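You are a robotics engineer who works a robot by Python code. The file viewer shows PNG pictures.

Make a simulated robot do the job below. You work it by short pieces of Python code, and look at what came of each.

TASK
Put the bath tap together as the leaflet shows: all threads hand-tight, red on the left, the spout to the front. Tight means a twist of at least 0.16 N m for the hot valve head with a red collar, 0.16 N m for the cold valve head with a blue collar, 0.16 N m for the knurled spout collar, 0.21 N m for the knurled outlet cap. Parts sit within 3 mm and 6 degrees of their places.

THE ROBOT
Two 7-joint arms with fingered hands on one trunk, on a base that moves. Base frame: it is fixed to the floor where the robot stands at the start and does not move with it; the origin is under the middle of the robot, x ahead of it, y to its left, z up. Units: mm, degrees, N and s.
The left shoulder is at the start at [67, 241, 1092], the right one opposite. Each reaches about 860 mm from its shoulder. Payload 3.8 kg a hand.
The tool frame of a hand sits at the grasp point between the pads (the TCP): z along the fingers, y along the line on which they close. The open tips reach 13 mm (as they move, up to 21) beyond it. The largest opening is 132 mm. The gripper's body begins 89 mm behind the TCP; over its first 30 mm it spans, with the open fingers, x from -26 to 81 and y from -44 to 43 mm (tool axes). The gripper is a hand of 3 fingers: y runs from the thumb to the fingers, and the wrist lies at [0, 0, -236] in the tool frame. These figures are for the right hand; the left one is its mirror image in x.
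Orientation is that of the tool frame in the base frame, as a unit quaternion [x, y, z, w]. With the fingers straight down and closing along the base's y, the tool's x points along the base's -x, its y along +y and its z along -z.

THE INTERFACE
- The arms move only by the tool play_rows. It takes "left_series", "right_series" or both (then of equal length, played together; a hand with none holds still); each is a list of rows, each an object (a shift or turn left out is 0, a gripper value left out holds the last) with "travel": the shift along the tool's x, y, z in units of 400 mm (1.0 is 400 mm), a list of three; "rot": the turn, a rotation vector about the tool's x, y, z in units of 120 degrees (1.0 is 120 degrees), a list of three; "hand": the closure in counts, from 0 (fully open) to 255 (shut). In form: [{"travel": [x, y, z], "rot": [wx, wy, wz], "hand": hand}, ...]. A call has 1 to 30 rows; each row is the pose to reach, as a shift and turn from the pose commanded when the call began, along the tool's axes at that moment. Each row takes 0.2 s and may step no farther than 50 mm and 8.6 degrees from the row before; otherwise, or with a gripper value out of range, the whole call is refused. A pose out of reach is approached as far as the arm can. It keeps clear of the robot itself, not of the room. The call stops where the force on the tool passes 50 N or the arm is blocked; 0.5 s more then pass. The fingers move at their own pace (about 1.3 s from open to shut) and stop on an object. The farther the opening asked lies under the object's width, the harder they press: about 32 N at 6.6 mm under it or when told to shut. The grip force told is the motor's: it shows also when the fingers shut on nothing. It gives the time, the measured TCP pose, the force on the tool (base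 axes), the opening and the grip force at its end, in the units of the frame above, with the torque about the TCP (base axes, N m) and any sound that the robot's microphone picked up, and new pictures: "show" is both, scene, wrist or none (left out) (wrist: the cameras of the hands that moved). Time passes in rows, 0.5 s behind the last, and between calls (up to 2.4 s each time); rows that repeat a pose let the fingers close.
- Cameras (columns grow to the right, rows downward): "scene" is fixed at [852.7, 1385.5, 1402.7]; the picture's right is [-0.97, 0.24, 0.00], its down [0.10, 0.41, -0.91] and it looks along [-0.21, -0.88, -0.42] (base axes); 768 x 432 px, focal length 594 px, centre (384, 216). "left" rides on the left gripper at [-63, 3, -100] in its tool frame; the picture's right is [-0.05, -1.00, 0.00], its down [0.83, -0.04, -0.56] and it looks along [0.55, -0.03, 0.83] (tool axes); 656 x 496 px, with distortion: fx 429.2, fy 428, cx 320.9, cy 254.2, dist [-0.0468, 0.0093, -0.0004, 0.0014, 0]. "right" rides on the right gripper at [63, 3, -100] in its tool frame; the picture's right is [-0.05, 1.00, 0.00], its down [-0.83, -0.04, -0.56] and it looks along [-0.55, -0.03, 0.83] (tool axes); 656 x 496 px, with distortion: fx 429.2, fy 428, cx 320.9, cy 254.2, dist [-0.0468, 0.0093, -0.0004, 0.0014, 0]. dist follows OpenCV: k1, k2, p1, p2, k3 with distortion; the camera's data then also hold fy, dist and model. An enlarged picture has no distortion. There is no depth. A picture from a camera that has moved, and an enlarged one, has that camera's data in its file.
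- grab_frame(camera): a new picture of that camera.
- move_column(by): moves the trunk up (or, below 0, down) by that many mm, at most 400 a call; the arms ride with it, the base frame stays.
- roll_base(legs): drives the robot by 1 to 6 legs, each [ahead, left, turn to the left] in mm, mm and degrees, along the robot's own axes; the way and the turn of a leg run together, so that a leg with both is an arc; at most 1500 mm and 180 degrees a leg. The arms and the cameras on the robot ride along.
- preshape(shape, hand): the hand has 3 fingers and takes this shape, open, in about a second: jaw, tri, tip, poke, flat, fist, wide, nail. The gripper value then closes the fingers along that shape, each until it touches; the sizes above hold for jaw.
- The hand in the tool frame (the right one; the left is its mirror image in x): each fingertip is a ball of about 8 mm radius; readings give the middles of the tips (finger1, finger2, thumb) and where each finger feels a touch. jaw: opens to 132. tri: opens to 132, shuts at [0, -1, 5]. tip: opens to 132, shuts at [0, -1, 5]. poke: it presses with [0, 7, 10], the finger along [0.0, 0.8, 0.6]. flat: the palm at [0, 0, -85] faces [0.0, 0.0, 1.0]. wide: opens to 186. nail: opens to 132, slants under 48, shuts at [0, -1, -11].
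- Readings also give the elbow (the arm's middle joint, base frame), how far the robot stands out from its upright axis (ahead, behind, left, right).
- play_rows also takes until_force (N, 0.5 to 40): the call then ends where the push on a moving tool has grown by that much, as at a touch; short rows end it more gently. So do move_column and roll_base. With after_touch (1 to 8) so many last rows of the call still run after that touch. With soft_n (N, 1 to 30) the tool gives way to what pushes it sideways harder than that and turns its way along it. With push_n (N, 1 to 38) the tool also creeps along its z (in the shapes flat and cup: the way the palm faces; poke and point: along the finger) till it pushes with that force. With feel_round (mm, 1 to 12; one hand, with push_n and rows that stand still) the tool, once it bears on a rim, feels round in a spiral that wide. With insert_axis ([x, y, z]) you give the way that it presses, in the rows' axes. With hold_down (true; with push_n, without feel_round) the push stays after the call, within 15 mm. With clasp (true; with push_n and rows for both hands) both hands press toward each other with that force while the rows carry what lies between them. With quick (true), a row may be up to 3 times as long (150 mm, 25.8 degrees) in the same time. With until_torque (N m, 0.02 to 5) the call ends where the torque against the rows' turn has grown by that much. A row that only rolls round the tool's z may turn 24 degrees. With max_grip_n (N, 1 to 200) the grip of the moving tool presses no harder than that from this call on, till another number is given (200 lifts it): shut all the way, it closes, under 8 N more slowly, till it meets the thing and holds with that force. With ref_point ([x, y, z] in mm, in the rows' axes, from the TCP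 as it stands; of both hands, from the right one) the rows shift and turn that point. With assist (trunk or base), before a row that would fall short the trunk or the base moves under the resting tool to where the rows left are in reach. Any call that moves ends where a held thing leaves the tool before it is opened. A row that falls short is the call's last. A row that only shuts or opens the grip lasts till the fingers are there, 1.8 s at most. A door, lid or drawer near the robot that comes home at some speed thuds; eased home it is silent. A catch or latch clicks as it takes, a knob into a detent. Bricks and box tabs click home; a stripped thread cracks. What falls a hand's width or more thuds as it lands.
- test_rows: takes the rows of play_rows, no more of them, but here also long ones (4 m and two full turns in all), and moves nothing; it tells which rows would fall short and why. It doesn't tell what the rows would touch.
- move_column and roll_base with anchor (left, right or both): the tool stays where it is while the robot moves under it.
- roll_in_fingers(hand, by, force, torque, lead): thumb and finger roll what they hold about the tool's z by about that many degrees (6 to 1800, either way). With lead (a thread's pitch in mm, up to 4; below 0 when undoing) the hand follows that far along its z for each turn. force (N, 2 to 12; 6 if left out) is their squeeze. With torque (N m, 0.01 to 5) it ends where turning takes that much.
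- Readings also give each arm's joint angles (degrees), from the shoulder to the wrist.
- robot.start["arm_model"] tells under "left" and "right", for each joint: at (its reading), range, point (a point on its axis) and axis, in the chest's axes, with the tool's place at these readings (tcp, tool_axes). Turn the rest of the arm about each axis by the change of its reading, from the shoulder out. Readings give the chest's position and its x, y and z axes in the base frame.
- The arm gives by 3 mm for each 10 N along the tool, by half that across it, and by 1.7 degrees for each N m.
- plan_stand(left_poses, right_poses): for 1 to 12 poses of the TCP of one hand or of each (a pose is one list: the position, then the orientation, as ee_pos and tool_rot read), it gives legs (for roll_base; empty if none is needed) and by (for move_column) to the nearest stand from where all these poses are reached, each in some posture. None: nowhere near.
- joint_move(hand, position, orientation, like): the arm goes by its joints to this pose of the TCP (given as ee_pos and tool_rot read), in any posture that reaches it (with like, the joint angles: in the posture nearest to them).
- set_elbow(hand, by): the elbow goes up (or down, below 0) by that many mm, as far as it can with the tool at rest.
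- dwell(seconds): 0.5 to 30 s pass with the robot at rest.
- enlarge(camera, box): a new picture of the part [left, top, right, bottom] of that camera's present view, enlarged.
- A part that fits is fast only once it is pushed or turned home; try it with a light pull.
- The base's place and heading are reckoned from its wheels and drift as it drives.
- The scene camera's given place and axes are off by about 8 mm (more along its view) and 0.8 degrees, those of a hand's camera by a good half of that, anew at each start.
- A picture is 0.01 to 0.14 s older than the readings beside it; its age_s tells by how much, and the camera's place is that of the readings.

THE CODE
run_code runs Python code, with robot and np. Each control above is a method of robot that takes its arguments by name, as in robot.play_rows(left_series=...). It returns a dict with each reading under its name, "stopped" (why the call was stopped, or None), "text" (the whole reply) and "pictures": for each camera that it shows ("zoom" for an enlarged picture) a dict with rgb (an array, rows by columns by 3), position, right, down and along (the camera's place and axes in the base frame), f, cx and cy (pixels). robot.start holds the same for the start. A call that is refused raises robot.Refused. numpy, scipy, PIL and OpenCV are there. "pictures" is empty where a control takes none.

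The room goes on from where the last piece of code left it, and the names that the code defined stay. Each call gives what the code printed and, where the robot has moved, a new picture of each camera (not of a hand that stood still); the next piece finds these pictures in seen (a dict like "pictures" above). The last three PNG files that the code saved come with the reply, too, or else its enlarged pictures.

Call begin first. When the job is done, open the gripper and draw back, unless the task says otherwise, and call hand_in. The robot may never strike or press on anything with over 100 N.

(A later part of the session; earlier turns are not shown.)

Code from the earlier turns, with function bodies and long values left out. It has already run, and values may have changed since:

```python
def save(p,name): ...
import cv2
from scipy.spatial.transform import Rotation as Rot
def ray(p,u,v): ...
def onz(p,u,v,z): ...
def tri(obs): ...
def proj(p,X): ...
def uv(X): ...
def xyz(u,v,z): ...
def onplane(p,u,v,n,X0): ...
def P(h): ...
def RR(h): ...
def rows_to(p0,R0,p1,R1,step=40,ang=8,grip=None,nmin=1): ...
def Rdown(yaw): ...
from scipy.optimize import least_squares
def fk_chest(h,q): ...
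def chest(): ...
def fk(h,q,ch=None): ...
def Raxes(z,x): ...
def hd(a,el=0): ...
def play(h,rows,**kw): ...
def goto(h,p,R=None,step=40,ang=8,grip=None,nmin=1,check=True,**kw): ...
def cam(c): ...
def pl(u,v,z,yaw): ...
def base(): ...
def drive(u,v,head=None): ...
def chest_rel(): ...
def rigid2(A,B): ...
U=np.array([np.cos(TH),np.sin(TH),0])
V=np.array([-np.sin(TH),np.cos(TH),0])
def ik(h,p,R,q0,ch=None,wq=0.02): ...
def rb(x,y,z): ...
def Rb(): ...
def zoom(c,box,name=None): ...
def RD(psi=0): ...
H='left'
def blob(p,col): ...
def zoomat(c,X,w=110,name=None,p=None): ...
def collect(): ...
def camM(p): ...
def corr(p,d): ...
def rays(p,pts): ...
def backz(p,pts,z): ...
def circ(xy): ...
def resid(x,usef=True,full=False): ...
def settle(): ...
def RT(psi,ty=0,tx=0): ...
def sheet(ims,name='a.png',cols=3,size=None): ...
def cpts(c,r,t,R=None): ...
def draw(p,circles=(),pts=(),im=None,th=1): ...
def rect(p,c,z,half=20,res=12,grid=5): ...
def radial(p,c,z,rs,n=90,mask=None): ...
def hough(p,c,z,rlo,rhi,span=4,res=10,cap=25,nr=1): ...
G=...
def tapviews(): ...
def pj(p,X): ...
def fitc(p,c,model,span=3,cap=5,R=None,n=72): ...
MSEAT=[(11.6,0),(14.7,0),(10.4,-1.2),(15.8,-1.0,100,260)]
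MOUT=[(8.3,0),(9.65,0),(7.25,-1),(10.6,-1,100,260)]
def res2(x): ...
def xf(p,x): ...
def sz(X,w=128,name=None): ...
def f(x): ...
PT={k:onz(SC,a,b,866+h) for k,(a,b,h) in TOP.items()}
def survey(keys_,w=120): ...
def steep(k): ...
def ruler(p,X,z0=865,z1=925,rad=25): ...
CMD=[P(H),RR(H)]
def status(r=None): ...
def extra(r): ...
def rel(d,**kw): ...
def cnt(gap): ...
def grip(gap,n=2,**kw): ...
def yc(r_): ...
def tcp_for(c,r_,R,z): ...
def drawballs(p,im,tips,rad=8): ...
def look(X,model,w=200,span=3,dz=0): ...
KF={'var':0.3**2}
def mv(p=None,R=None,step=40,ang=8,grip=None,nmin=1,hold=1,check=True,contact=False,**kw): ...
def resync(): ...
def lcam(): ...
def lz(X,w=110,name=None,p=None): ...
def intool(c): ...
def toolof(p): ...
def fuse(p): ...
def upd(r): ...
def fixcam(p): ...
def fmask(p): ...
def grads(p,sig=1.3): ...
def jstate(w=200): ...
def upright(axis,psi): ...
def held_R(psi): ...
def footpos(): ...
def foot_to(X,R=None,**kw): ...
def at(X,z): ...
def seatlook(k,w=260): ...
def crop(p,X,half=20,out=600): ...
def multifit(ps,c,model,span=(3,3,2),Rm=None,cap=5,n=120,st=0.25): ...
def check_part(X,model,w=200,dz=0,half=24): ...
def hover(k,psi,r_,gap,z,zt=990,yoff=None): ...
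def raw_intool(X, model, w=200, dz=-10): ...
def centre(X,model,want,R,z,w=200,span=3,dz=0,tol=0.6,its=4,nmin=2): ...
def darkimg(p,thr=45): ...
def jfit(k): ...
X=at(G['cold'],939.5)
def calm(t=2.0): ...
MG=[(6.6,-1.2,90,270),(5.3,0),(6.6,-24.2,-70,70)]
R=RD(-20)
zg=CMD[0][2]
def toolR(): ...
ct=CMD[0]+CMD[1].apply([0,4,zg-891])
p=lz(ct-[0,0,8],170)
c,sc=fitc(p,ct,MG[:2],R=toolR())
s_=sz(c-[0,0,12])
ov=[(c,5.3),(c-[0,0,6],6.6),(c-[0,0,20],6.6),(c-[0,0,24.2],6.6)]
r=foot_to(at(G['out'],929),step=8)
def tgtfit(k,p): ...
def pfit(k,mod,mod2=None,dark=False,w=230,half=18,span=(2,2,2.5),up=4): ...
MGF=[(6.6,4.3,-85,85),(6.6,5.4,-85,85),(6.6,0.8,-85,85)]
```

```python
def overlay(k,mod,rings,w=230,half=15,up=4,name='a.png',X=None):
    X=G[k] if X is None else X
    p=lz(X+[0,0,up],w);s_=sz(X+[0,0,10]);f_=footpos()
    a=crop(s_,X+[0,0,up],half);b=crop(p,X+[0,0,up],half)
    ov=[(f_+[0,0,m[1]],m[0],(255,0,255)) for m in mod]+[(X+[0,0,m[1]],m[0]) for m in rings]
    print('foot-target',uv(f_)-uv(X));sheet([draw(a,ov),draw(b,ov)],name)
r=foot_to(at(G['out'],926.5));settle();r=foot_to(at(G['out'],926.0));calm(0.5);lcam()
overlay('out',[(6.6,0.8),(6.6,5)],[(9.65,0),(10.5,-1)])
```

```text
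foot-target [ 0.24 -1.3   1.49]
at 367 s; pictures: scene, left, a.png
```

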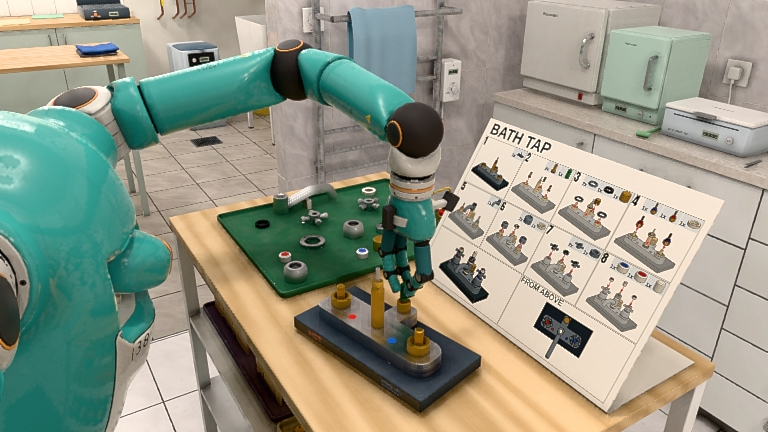

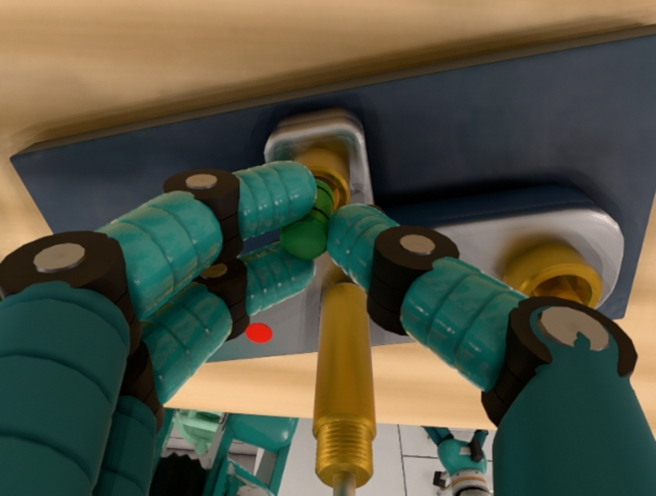

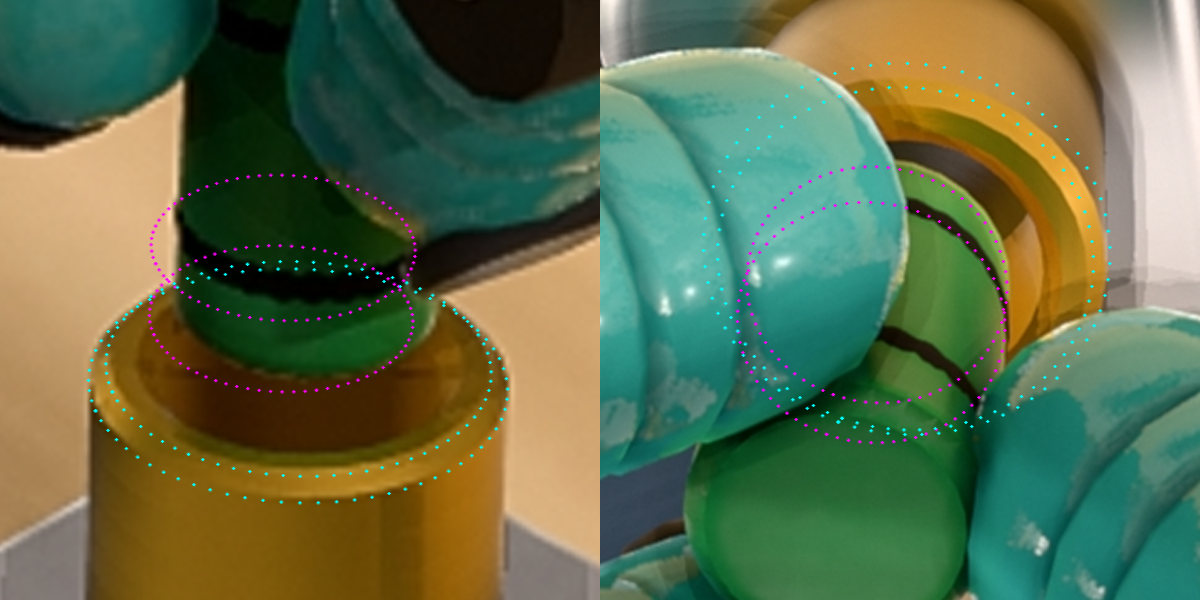

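```python
rel(0.9*U+0.8*V);settle();overlay('out',[(6.6,0.8),(6.6,5)],[(9.65,0),(10.5,-1)],name='b.png')
r=rel([0,0,-8],step=1,until_force=2);print(status(),uv(footpos()))
overlay('out',[(6.6,0.8),(6.6,5)],[(9.65,0),(10.5,-1)])
```

```text
foot-target [0.76 0.14 1.03]
tcp [328.38 611.81 943.7 ] F [ 0.   0.1 -0.6] T [-0.01  0.02 -0.01] gap 2.4 grip 4.2  [327.9  609.22 917.55]
foot-target [ 0.8  -0.09 -6.53]
at 370 s; pictures: scene, left, b.png, a.png
```

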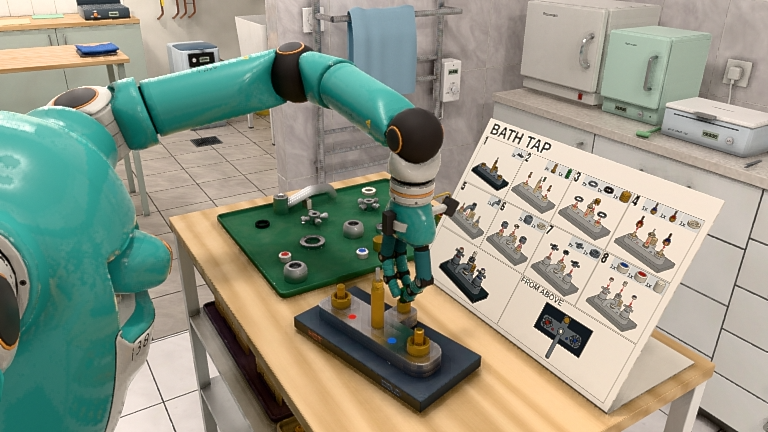

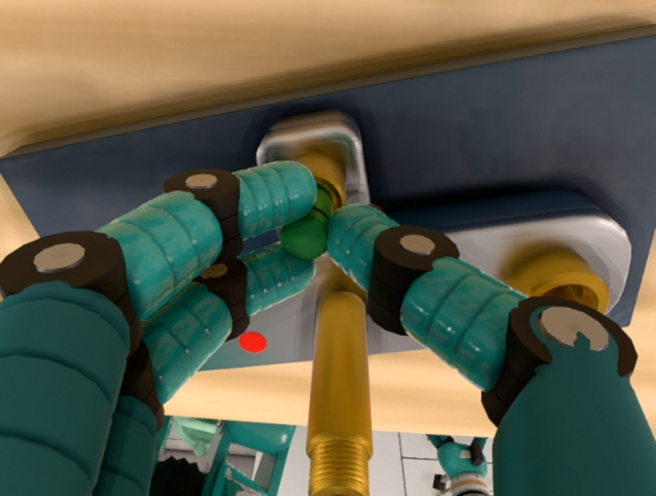

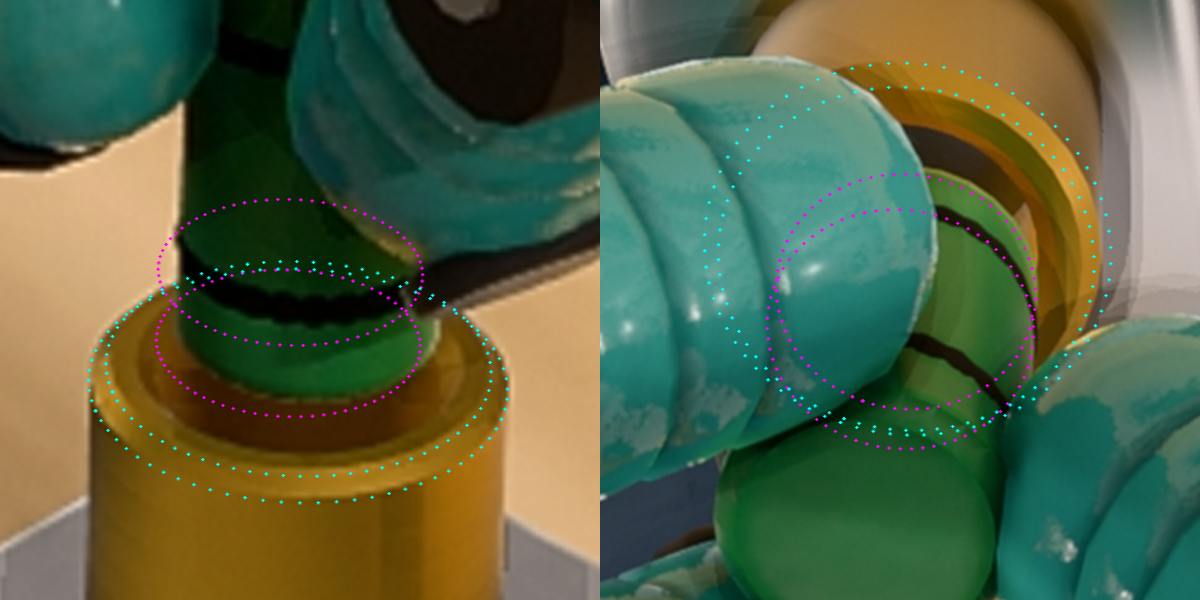

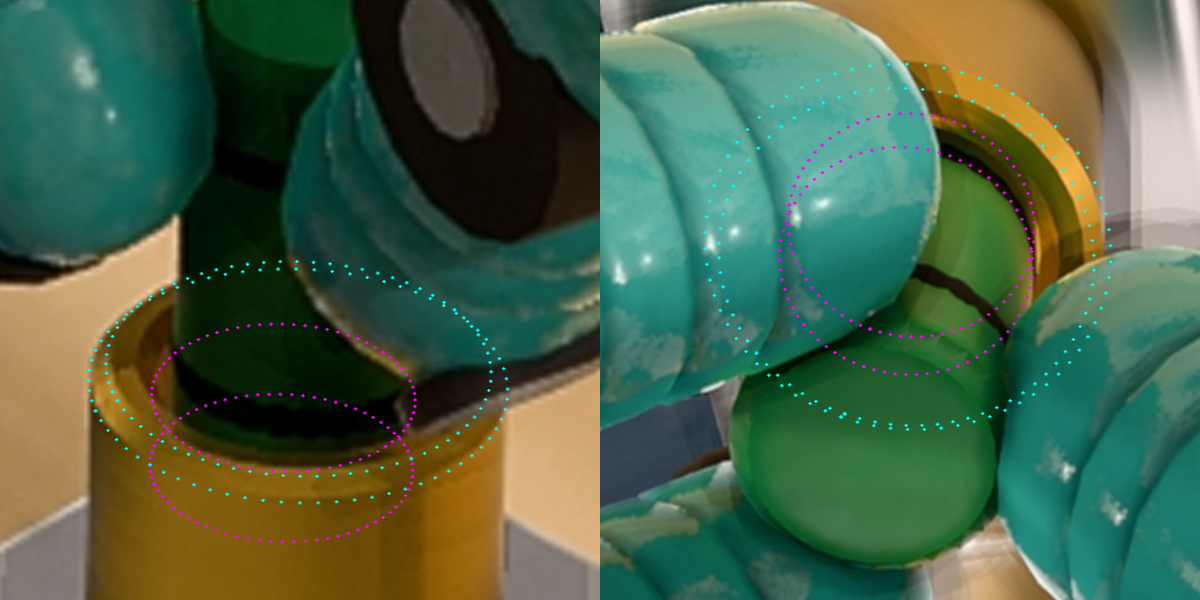

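```python
r=rel([0,0,-11],step=1,until_force=2);print(status(),uv(footpos()),extra(r)[:2])
r=rel([0,0,0.8])
for g in (240,230,215):
    r=play(H,[{'hand':g}]*2)
r=rel([0,0,30],step=10);settle()
X=at(G['out'],933.5);p=lz(X-[0,0,5],200);s_=sz(X-[0,0,5])
ov=[(X,5.6,(255,0,255)),(G['out'],9.65)]
sheet([draw(crop(s_,X-[0,0,8],18),ov),draw(crop(p,X-[0,0,8],18),ov)])
```

```text
tcp [327.93 612.06 937.  ] F [-0.2 -0.2  0.1] T [ 0.02 -0.01  0.02] gap 2.9 grip 4.2 STOP: stopped in row 10 (left hand): the force on the tool changed by as much as was asked; the commanded pose now lies on the row's line, as far along as the tool got [328.01 609.21 911.4 ] ['left_fingertips: [[-11.3, 8.7, 5.0], [12.0, 8.2, 4.9], [0.2, -10.9, 4.7]]', 'left_touch: [[-6.4, 6.2, 6.8], [5.7, 5.5, 4.6], [0.4, -3.9, 4.4]]']
at 378 s; pictures: scene, left, a.png
```

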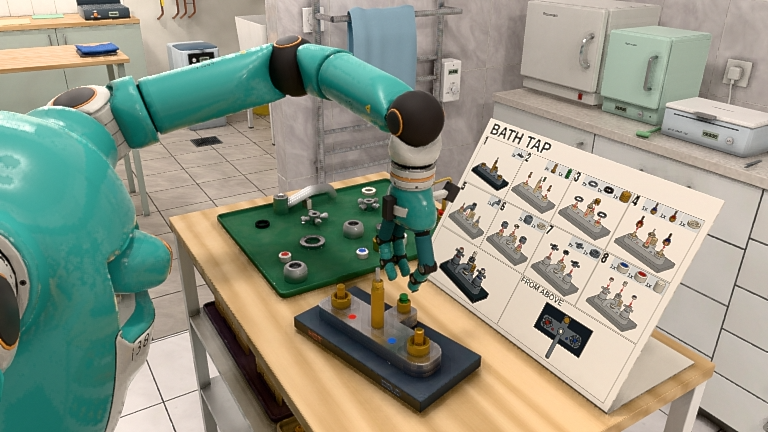

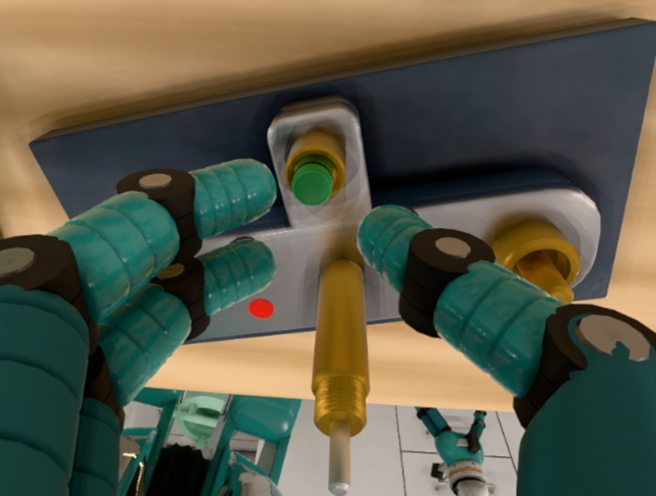

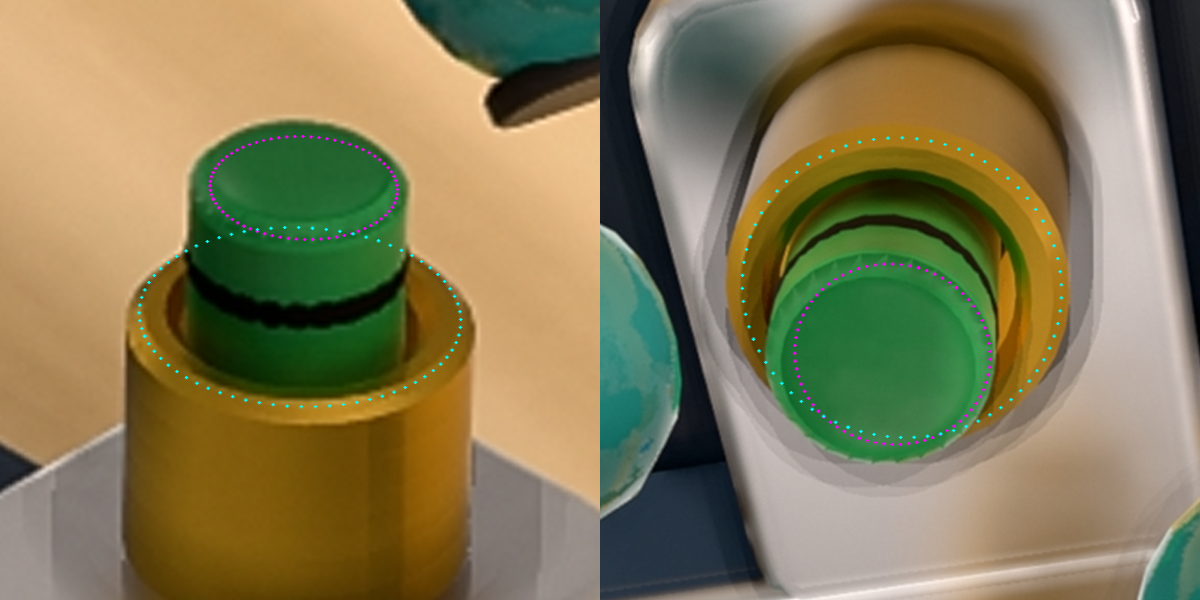

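```python
r=play(H,[{'hand':255}]*3,max_grip_n=15);r=settle();print(status(),r['left_fingertips'])
th=np.array(r['left_fingertips'][2]);R=RD(0)
mv(at(G['out'],956)-R.apply([th[0],th[1],0]),R);settle()
r=rel([0,0,-14],step=1,until_force=2);print(status());z1=P(H)[2]
r=rel([0,0,-5],step=0.5,until_force=8);print(status(),extra(r))
s1=sz(X)
r=rel([0,0,25],step=8);s_=sz(X-[0,0,5])
sheet([crop(s1,X-[0,0,2],24),draw(crop(s_,X-[0,0,8],18),ov)])
```

```text
tcp [326.76 611.71 966.6 ] F [ 0.9 -1.   0.7] T [ 0.   -0.04  0.  ] gap 0.0 grip 14.9  [[-12.3, 0.9, 3.8], [11.9, 2.0, 4.5], [-0.3, -3.3, 1.9]]
tcp [328.88 606.6  945.3 ] F [-0.3 -0.4 -0.1] T [0.04 0.01 0.  ] gap 0.0 grip 15.2 STOP: stopped in row 15 (left hand): the force on the tool changed by as much as was asked; the commanded pose now lies on the row's line, as far along as the tool got
tcp [328.09 606.43 945.  ] F [ 0.  -0.3  8.1] T [ 0.03 -0.01 -0.02] gap 0.0 grip 14.9  ['left_fingertips: [[-12.3, 0.9, 3.8], [11.9, 2.0, 4.5], [-0.5, -3.0, 1.9]]', "left joints allow a turn about the tool's z of: [170.0, -200.0]"]
at 389 s; pictures: scene, left, a.png
```

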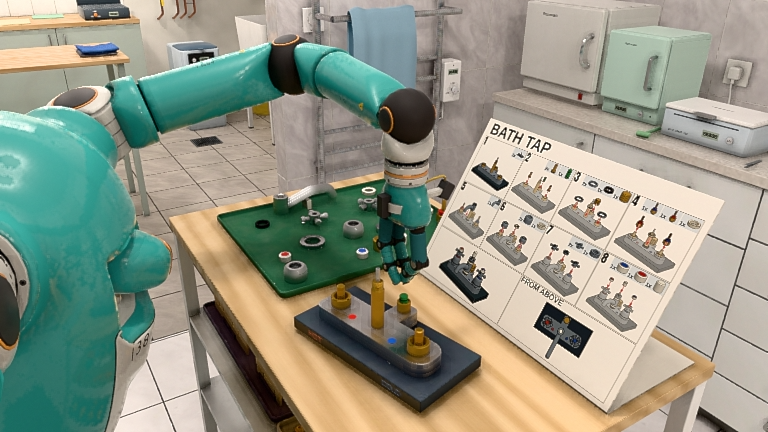

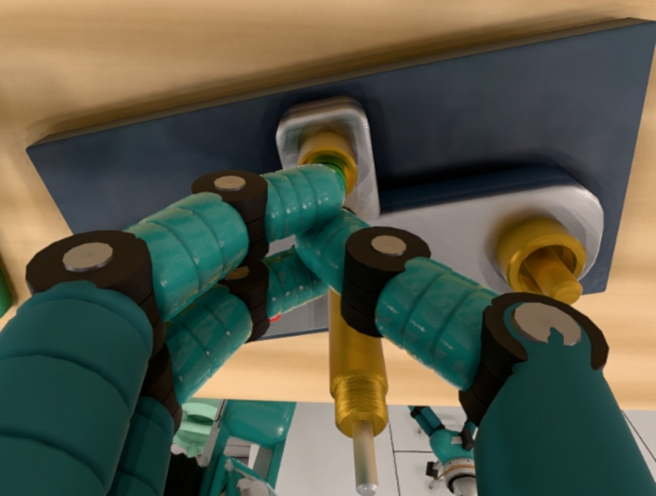

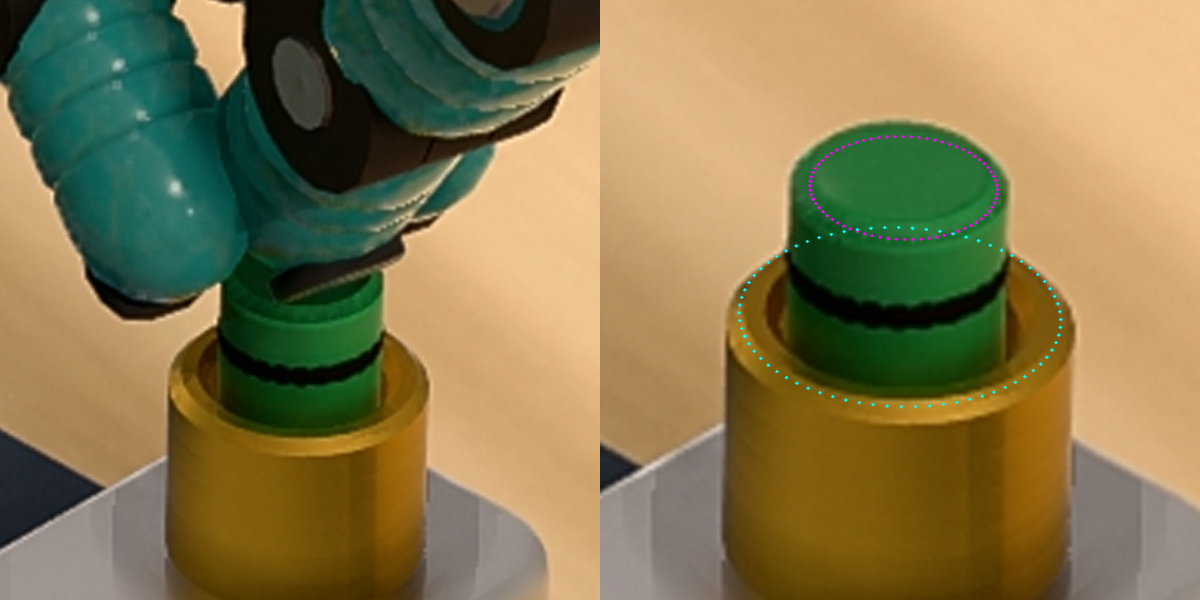

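```python
rel([0,0,1040-CMD[0][2]],step=25)
mv(xyz(330,400,1040),RD(0))
G['post']=at((G['hot']+G['cold'])/2,908.5)
PT['oring']=xyz(375,151.7,872.4)
r=hover('oring',20,15,42,895,yoff=1.5);calm();print(status(),r['left_joint angles'])
s_=sz(at(G['post'],960));a=crop(s_,at(G['post'],975),35,700)
POST=[(9.5,0),(9.5,60),(8.1,61),(8.1,73),(6.8,75),(3.1,75),(3.1,92.5)]
MO=[(15,-0.5,90,270),(10,-0.8),(15,-6.5,-70,70)]
c,sc,p=look(PT['oring'],MO,220,dz=-3);print(uv(c),sc)
p3=dict(p);p3['rgb']=(255*(p['rgb']/255.)**0.5).astype(np.uint8)
sheet([draw(a,[(G['post']+[0,0,m[1]],m[0]) for m in POST]),draw(crop(p3,c,20,700),[(c+[0,0,m[1]],m[0]) for m in MO])])
```

```text
tcp [375.21 151.02 895.2 ] F [-0.3 -0.6  0.6] T [-0.03  0.    0.01] gap 42.0 grip 0.0  [101.1, 121.5, -96.2, 132.5, -83.9, 69.9, -18.9]
[374.62 152.77 872.4 ] 0.48832555856554416
at 398 s; pictures: scene, left, a.png
```

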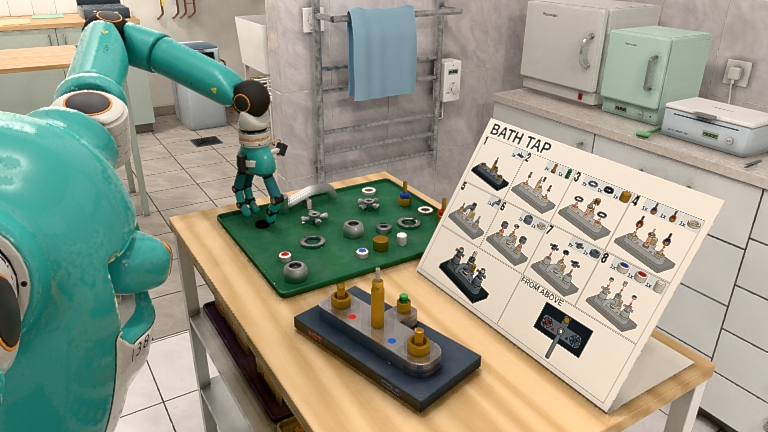

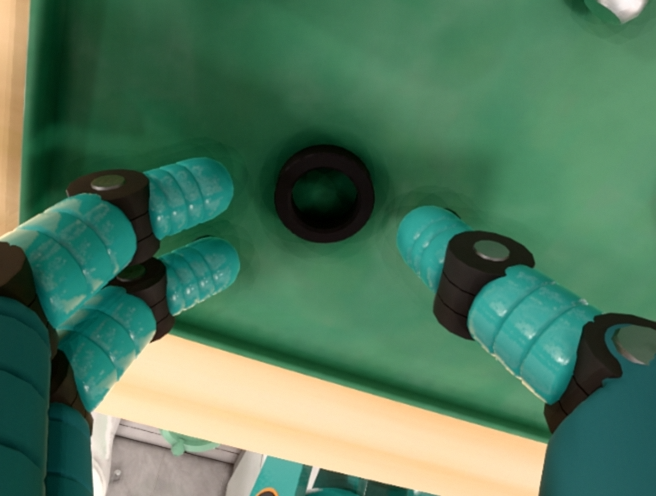

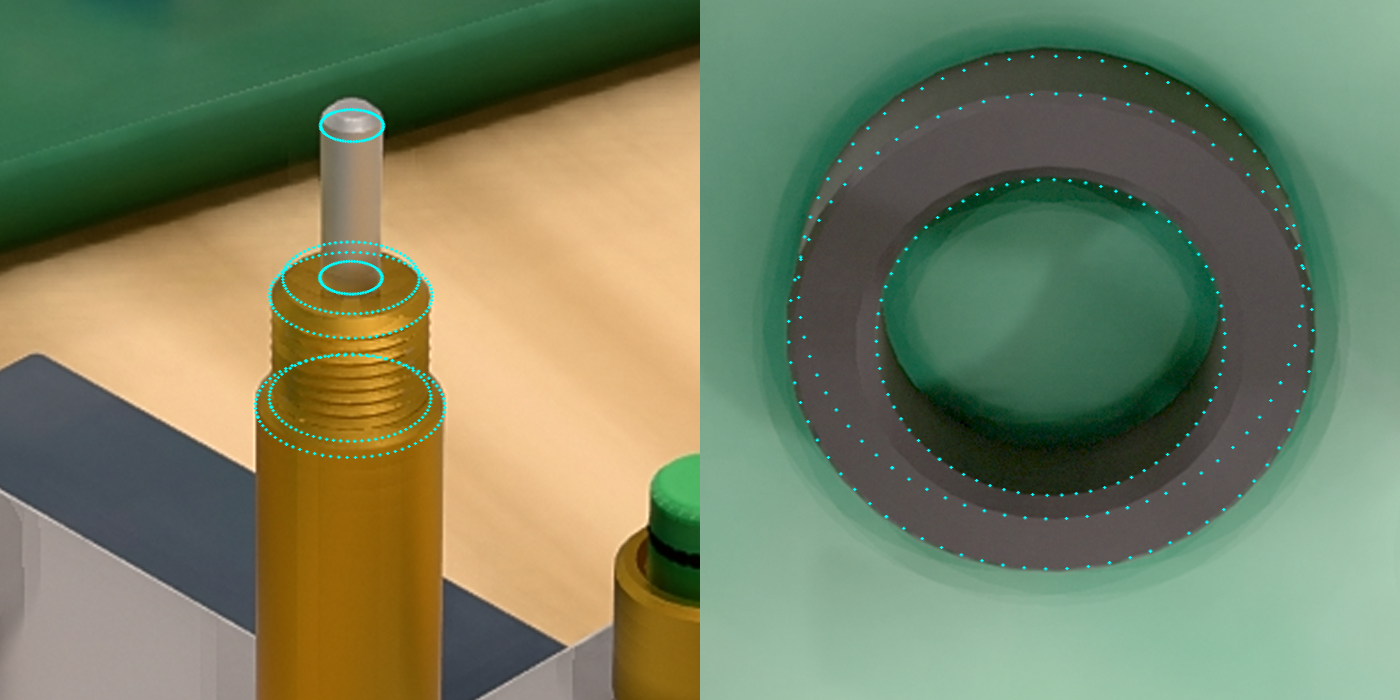

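```python
MO=[(15,-0.6,90,270),(9.9,-1.0),(15,-7,-70,70)]
R=RD(20);c,p=centre(c,MO,(0,1.5),R,886,w=240,dz=-3,its=3)
r=rel([0,0,-10],step=1,until_force=2);print(status());zc=P(H)[2]
r=rel([0,0,0.4]);lcam();print(uv(CMD[0]))
c,sc,p=look(c,MO,260,dz=-3);print(uv(c),intool(c));t0=intool(c)
r=play(H,[{'hand':255}]*3,max_grip_n=6);print(status(),extra(r))
r=rel([0,0,6],step=2);print(status(),extra(r))
ct=CMD[0]+CMD[1].apply(t0);p=lz(ct,240);c,sc=fitc(p,ct,MO,R=toolR());print(intool(c),sc)
s_=sz(c);ov=[(c+[0,0,m[1]],m[0]) for m in MO]
def gam(p,g=0.55): q=dict(p);q['rgb']=(255*(p['rgb']/255.)**g).astype(np.uint8);return q
sheet([draw(gam(crop(p,c,24)),ov),draw(gam(crop(s_,c,28)),ov)])
```

```text
seen [374.8  152.84 872.4 ] score 0.44 in tool [-0.52 -2.07 22.94]
 seen [375.05 152.72 872.4 ] score 0.39 in tool [ 0.05  2.05 12.72]
 seen [375.67 153.3  872.4 ] score 0.40 in tool [ 1.46  1.5  12.8 ]
tcp [374.15 154.52 879.3 ] F [-0.3  0.3 -0.5] T [-0.01  0.02 -0.03] gap 42.1 grip 0.1 STOP: stopped in row 7 (left hand): the force on the tool changed by as much as was asked; the commanded pose now lies on the row's line, as far along as the tool got
[374.64 154.31 879.94]
[374.79 153.05 872.4 ] [-0.24  1.27  7.53]
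tcp [373.9  154.08 880.2 ] F [-0.1  0.1 -0.5] T [ 0.04 -0.03  0.01] gap 20.7 grip 3.7  ['left_mean force: [-0.02, -0.1, 0.32]', 'left_fingertips: [[-12.5, 20.1, 5.2], [11.9, 19.2, 5.2], [-0.1, -18.9, 3.4]]', 'left_touch: [[-7.3, 14.4, 6.5], [8.1, 14.0, 7.5], [0.2, -12.0, 7.1]]', "left joints allow a turn about the tool's z of: [150.0, -190.0]"]
tcp [374.34 154.77 884.4 ] F [1.1 0.1 0.9] T [ 0.05  0.03 -0.01] gap 20.6 grip 5.6  ['left_fingertips: [[-12.5, 20.1, 5.2], [11.9, 19.2, 5.2], [0.3, -17.0, 4.3]]', 'left_touch: [[-8.4, 14.8, 6.7], [7.9, 15.0, 6.2], [-0.1, -11.2, 8.3]]', "left joints allow a turn about the tool's z of: [150.0, -190.0]"]
[-0.18  3.35  7.5 ] 0.3237384247304663
at 404 s; pictures: scene, left, a.png
```

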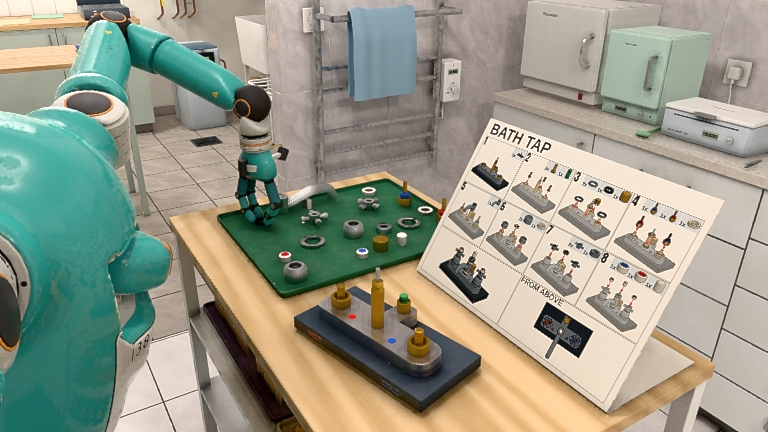

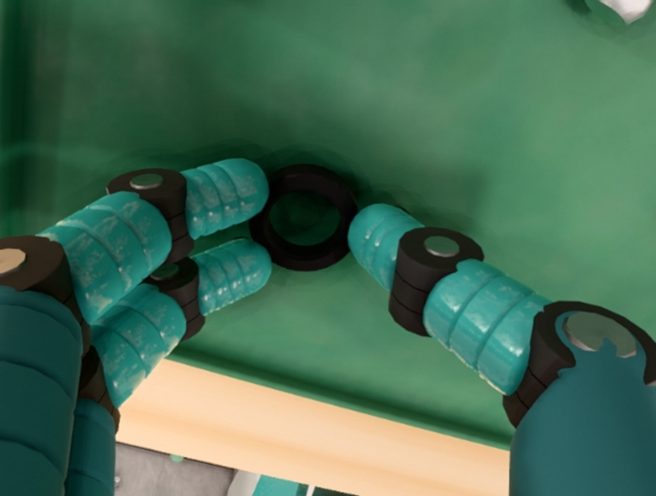

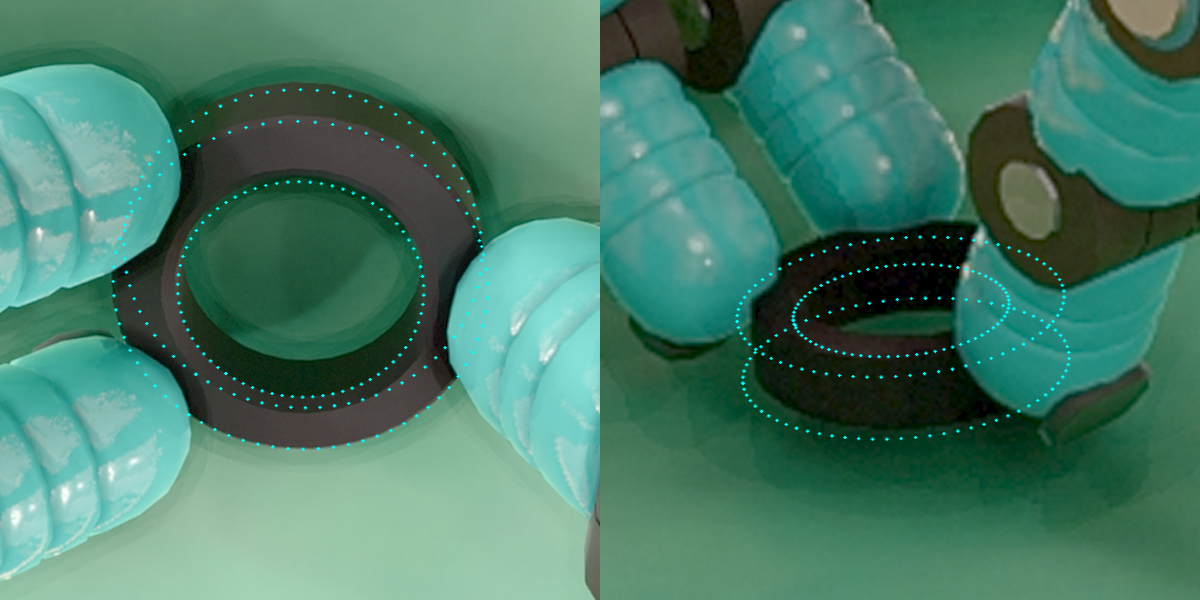

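```python
def icp(ps,mods,c,Rm=None,free=(0,1,2,3,4),prior=(2,2,1,3,3),ks=(10,6,4,3,2),gmin=1.5,n=120,freer=False):
    """5-dof edge fit of coaxial circles; returns centre, rotation matrix, rms, share of points found"""
    c=np.array(c,float);Rm=np.eye(3) if Rm is None else Rm;x=np.zeros(5);pts=[]
    for p,mod in zip(ps,mods):
        d=Rm.T@(np.array(p['position'])-c);a0=np.arctan2(d[1],d[0]);A=[];B=[]
        for m in mod:
            lo,hi=(m[2],m[3]) if len(m)>2 else (0,360)
            t=a0+np.radians(np.arange(lo,hi,360/n));o=np.array([0,0,m[1]]);A.append(cpts(o,m[0],t));B.append(cpts(o,m[0],t+0.01))
        pts.append((np.vstack(A),np.vstack(B)))
    def W(x,A): return c+Rm@x[:3]+A@(Rm@Rot.from_rotvec(np.radians([x[3],x[4],0])).as_matrix()).T
    free=list(free)
    for k in ks:
        obs=[]
        for p,(A,B) in zip(ps,pts):
            gx,gy=grads(p);q=pj(p,W(x,A));tg=pj(p,W(x,B))-q;nn=np.stack([tg[:,1],-tg[:,0]],1);nn/=np.linalg.norm(nn,axis=1,keepdims=True)
            ss=np.arange(-k,k+0.01,0.25);Q=(q[:,None]+ss[None,:,None]*nn[:,None]).astype(np.float32)
            g=np.linalg.norm(cv2.remap(gx,Q[...,0],Q[...,1],cv2.INTER_LINEAR)*nn[:,None,:1]+cv2.remap(gy,Q[...,0],Q[...,1],cv2.INTER_LINEAR)*nn[:,None,1:],axis=2)
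            i=np.argmax(g*np.exp(-0.5*(ss/k)**2),1);gm=g[np.arange(len(i)),i];ok=(gm>gmin)&(i>0)&(i<len(ss)-1)
            obs.append((p,A[ok],q[ok]+ss[i[ok]][:,None]*nn[ok],nn[ok],np.sqrt(gm[ok]/(gm[ok]+4))))
        def f(y):
            xx=x.copy();xx[free]=y
            return np.r_[np.concatenate([((pj(p,W(xx,A))-q)*nn).sum(1)*w for p,A,q,nn,w in obs]),2*y/np.array(prior)[free]]
        s_=least_squares(f,x[free],loss='cauchy',f_scale=max(0.7,k/4));x[free]=s_.x
    nf=sum(len(o[1]) for o in obs);nt=sum(len(a[0]) for a in pts)
    return c+Rm@x[:3],Rm@Rot.from_rotvec(np.radians([x[3],x[4],0])).as_matrix(),float(np.sqrt(np.mean(s_.fun[:nf]**2))),nf/nt
def heldfit(t0,mod,h,w=240,half=24,g=1.0,**kw):
    ct=CMD[0]+CMD[1].apply(t0);p=lz(ct-[0,0,h/2],w);p=gam(p,g) if g!=1 else p
    c,sc=fitc(p,ct,mod,R=toolR())
    c,Rm,rms,fr=icp([p],[mod],c,toolR(),**kw)
    top=intool(c);foot=intool(c-h*Rm[:,2]);print('held top',top,'foot',foot,'lean %.1f'%np.degrees(np.arccos(-(CMD[1].inv().apply(Rm[:,2]))[2])),'rms %.2f found %.2f'%(rms,fr))
    ov=[(c+m[1]*Rm[:,2],m[0],None,Rm) for m in mod]
    return top,foot,draw(crop(p,c-[0,0,h/2],half),ov),ov
MO=[(15,-0.6,90,270),(9.9,-1.0,-90,90),(15,-6.8,-75,75),(9.9,-6.4,110,250)]
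top,foot,im,ov=heldfit(intool(c),MO,7.2,g=0.55)
r=upd(robot.dwell(seconds=3));print(status(),extra(r)[1:3])
top,foot,im2,ov=heldfit(top,MO,7.2,g=0.55)
sheet([im,im2])
```

```text
held top [-1.31  3.36  6.19] foot [-1.26  3.4  13.39] lean 0.4 rms 0.32 found 0.85
tcp [374.34 154.77 884.3 ] F [-0.5 -0.1  0.5] T [0.   0.02 0.02] gap 19.5 grip 6.5  ['left_fingertips: [[-12.5, 20.1, 5.2], [11.9, 19.2, 5.2], [0.3, -17.0, 4.3]]', 'left_touch: [[-7.8, 14.8, 6.8], [8.4, 15.6, 7.0], [-0.4, -10.5, 7.7]]']
held top [-1.34  3.3   6.49] foot [-1.41  3.43 13.68] lean 1.2 rms 0.33 found 0.85
at 407 s; pictures: scene, a.png
```

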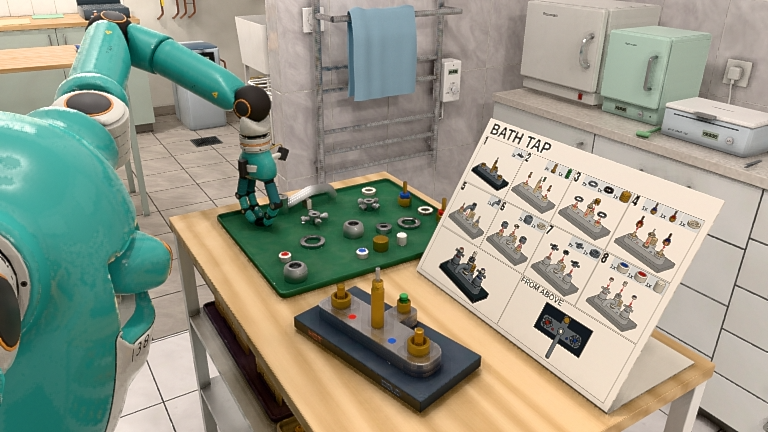

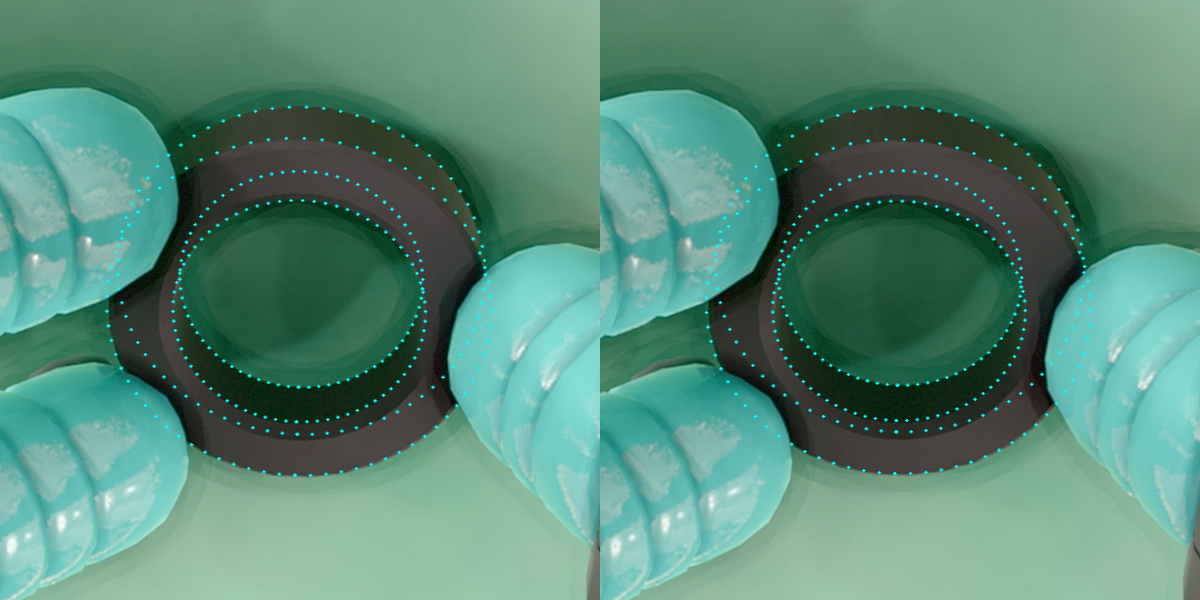

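```python
HELD=dict(top=np.array([-0.8,3.35,6.9]),foot=np.array([-0.8,3.4,14.1]))
foot_to(at(footpos(),940),step=8)
foot_to(xyz(340,300,1000),RD(10),step=25)
foot_to(xyz(370,520,1020),held_R(0),step=25)
foot_to(at(G['post'],1020),step=25);calm()
foot_to(at(G['post'],1008),step=6);calm(1);print(status())
foot_to(at(G['post'],995),step=3,until_force=2);calm(0.5);print(status())
PIN=at(G['post'],1002.1)
def postlook(mod,h,g=1.0,half=22,w=240):
    top,foot,im,ov=heldfit(HELD['top'],mod,h,g=g,prior=(1,1,0.5,2,2),w=w)
    p=lz(PIN-[0,0,8],w);s_=sz(PIN-[0,0,10])
    pm=[(PIN-[0,0,1.2],3.05,(255,0,255)),(PIN,1.9,(255,0,255)),(PIN-[0,0,19.5],6.8,(255,0,255)),(PIN-[0,0,21],8,(255,0,255))]
    print('foot-post',uv(CMD[0]+CMD[1].apply(foot))-uv(G['post']))
    sheet([draw(gam(crop(p,PIN-[0,0,6],half),g),ov+pm),draw(gam(crop(s_,PIN-[0,0,8],half+3),g),ov+pm)])
    return top,foot,p,s_
top,foot,p,s_=postlook(MO,7.2,0.6)
```

```text
tcp [ 381.31  625.93 1022.7 ] F [-0.4 -0.3  0.5] T [-0.02  0.01  0.02] gap 0.0 grip 6.0 
tcp [ 381.92  624.26 1011.4 ] F [0.2 0.6 0.8] T [ 0.03  0.03 -0.02] gap 0.0 grip 4.7 
held top [-0.17  4.91 10.44] foot [-0.21  5.26 17.63] lean 2.8 rms 0.71 found 0.18
foot-post [ 1.58 -3.28 86.02]
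at 422 s; pictures: scene, left, a.png
```

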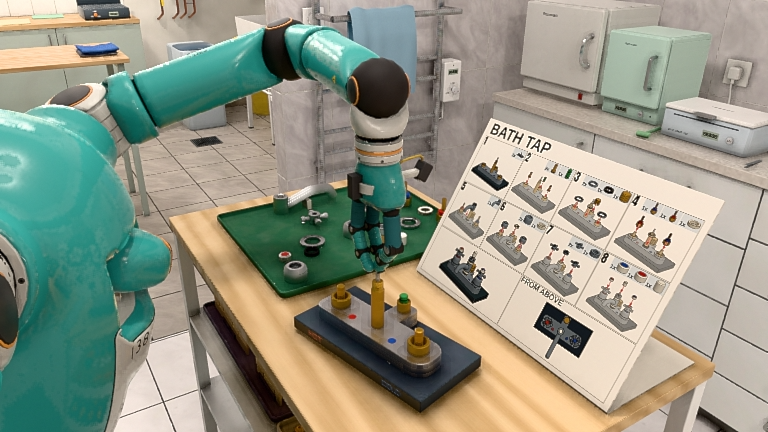

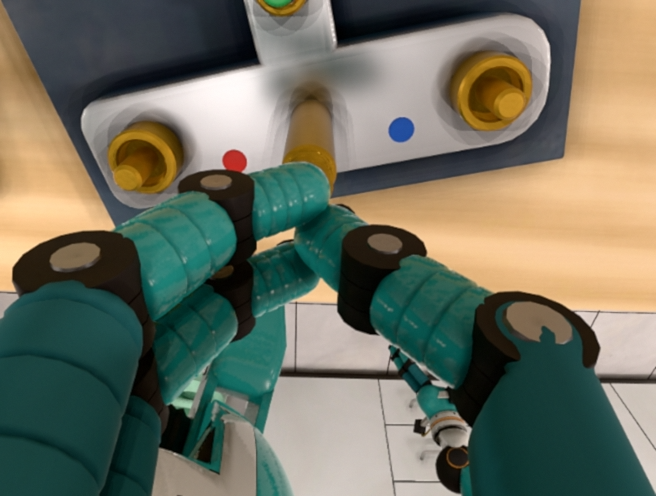

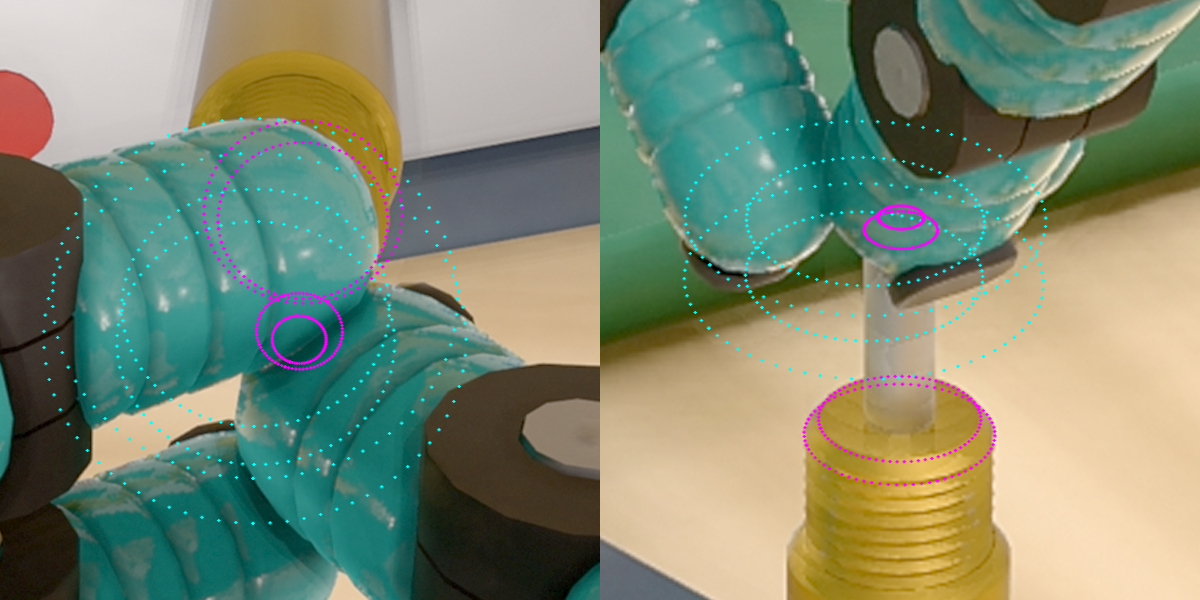

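```python
_mv=mv
def mv(p=None,R=None,**kw):
    r=_mv(p,R,**kw)
    if r['stopped'] and not (any(k in kw for k in('until_force','until_torque','push_n','soft_n')) and 'left the' not in r['stopped'] and 'lost' not in r['stopped']):
        raise RuntimeError(r['stopped'])
    for l in r['text'].split('\n'):
        if 'sound' in l or 'heard' in l: print('  !',l)
    return r
rel([0,0,35],step=10)
mv(xyz(310,300,1000),RD(0),grip=100);mv(xyz(305,275,950));calm(1)
X=xyz(320,278,875);p=lz(X,260);s_=sz(X)
sheet([gam(crop(p,X,45),0.7),gam(crop(s_,X,45),0.7)])
```

```text
at 427 s; pictures: scene, left, a.png
```

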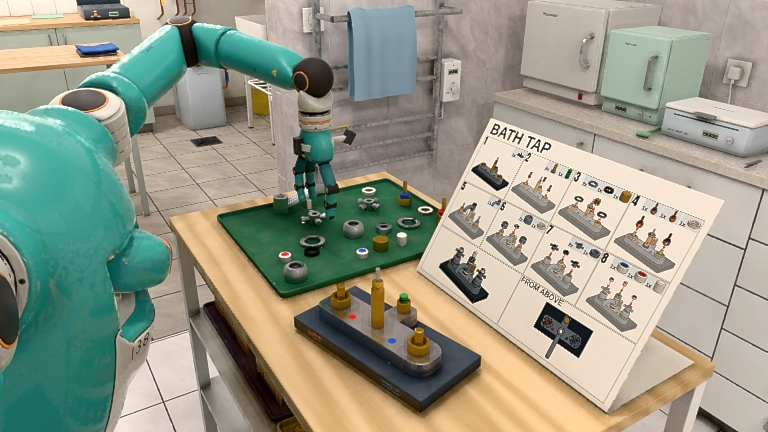

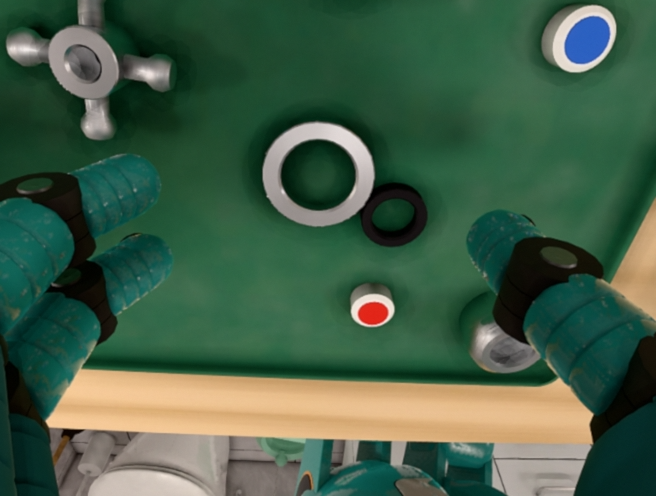

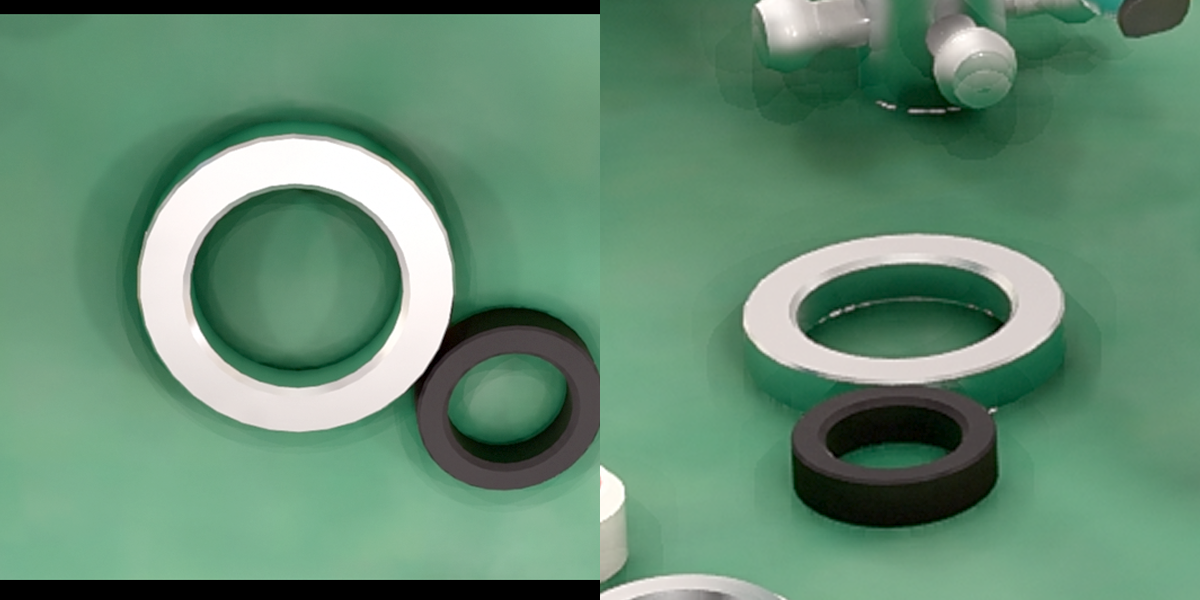

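```python
PT['ring2']=fitc(p,xyz(319.5,277.5,873),[(17.2,0),(23.6,0),(16.2,-1,-90,90)],3)[0];PT['oring']=fitc(gam(p),xyz(339.5,310,872.6),MO,4)[0]
print(uv(PT['ring2']),uv(PT['oring']))
mv(at(PT['ring2'],925),RD(60));
r=upd(robot.preshape(shape='nail',hand=H));tiles=[]
for gp in (60,56,52,48,44,30):
    r=grip(gp,3);r=settle();print(gp,r['left_finger_gap'],r['left_fingertips'])
    s_=sz(CMD[0]);ov=[]
    a=crop(s_,CMD[0]+[0,0,8],50,600);tiles.append(drawballs(a,draw(a),[CMD[0]+CMD[1].apply(t) for t in r['left_fingertips']]))
sheet(tiles)
```

```text
[320.1 277.4 873. ] [338.83 312.7  872.6 ]
60 60.1 [[-12.0, 37.6, -3.5], [12.5, 37.9, -2.4], [-0.3, -38.7, -4.7]]
56 55.8 [[-12.4, 36.2, -4.9], [11.6, 36.0, -4.7], [-0.5, -37.2, -6.8]]
52 51.2 [[-11.5, 34.2, -8.1], [12.2, 33.7, -7.5], [-0.1, -34.2, -8.8]]
48 49.0 [[-12.0, 31.8, -10.6], [12.1, 32.4, -9.8], [-0.1, -32.9, -12.0]]
44 43.0 [[-11.8, 30.3, -10.7], [11.8, 30.0, -11.0], [-0.1, -30.8, -12.4]]
30 29.7 [[-12.3, 22.2, -11.2], [11.5, 22.8, -8.9], [0.1, -24.6, -12.0]]
at 442 s; pictures: scene, left, a.png
```

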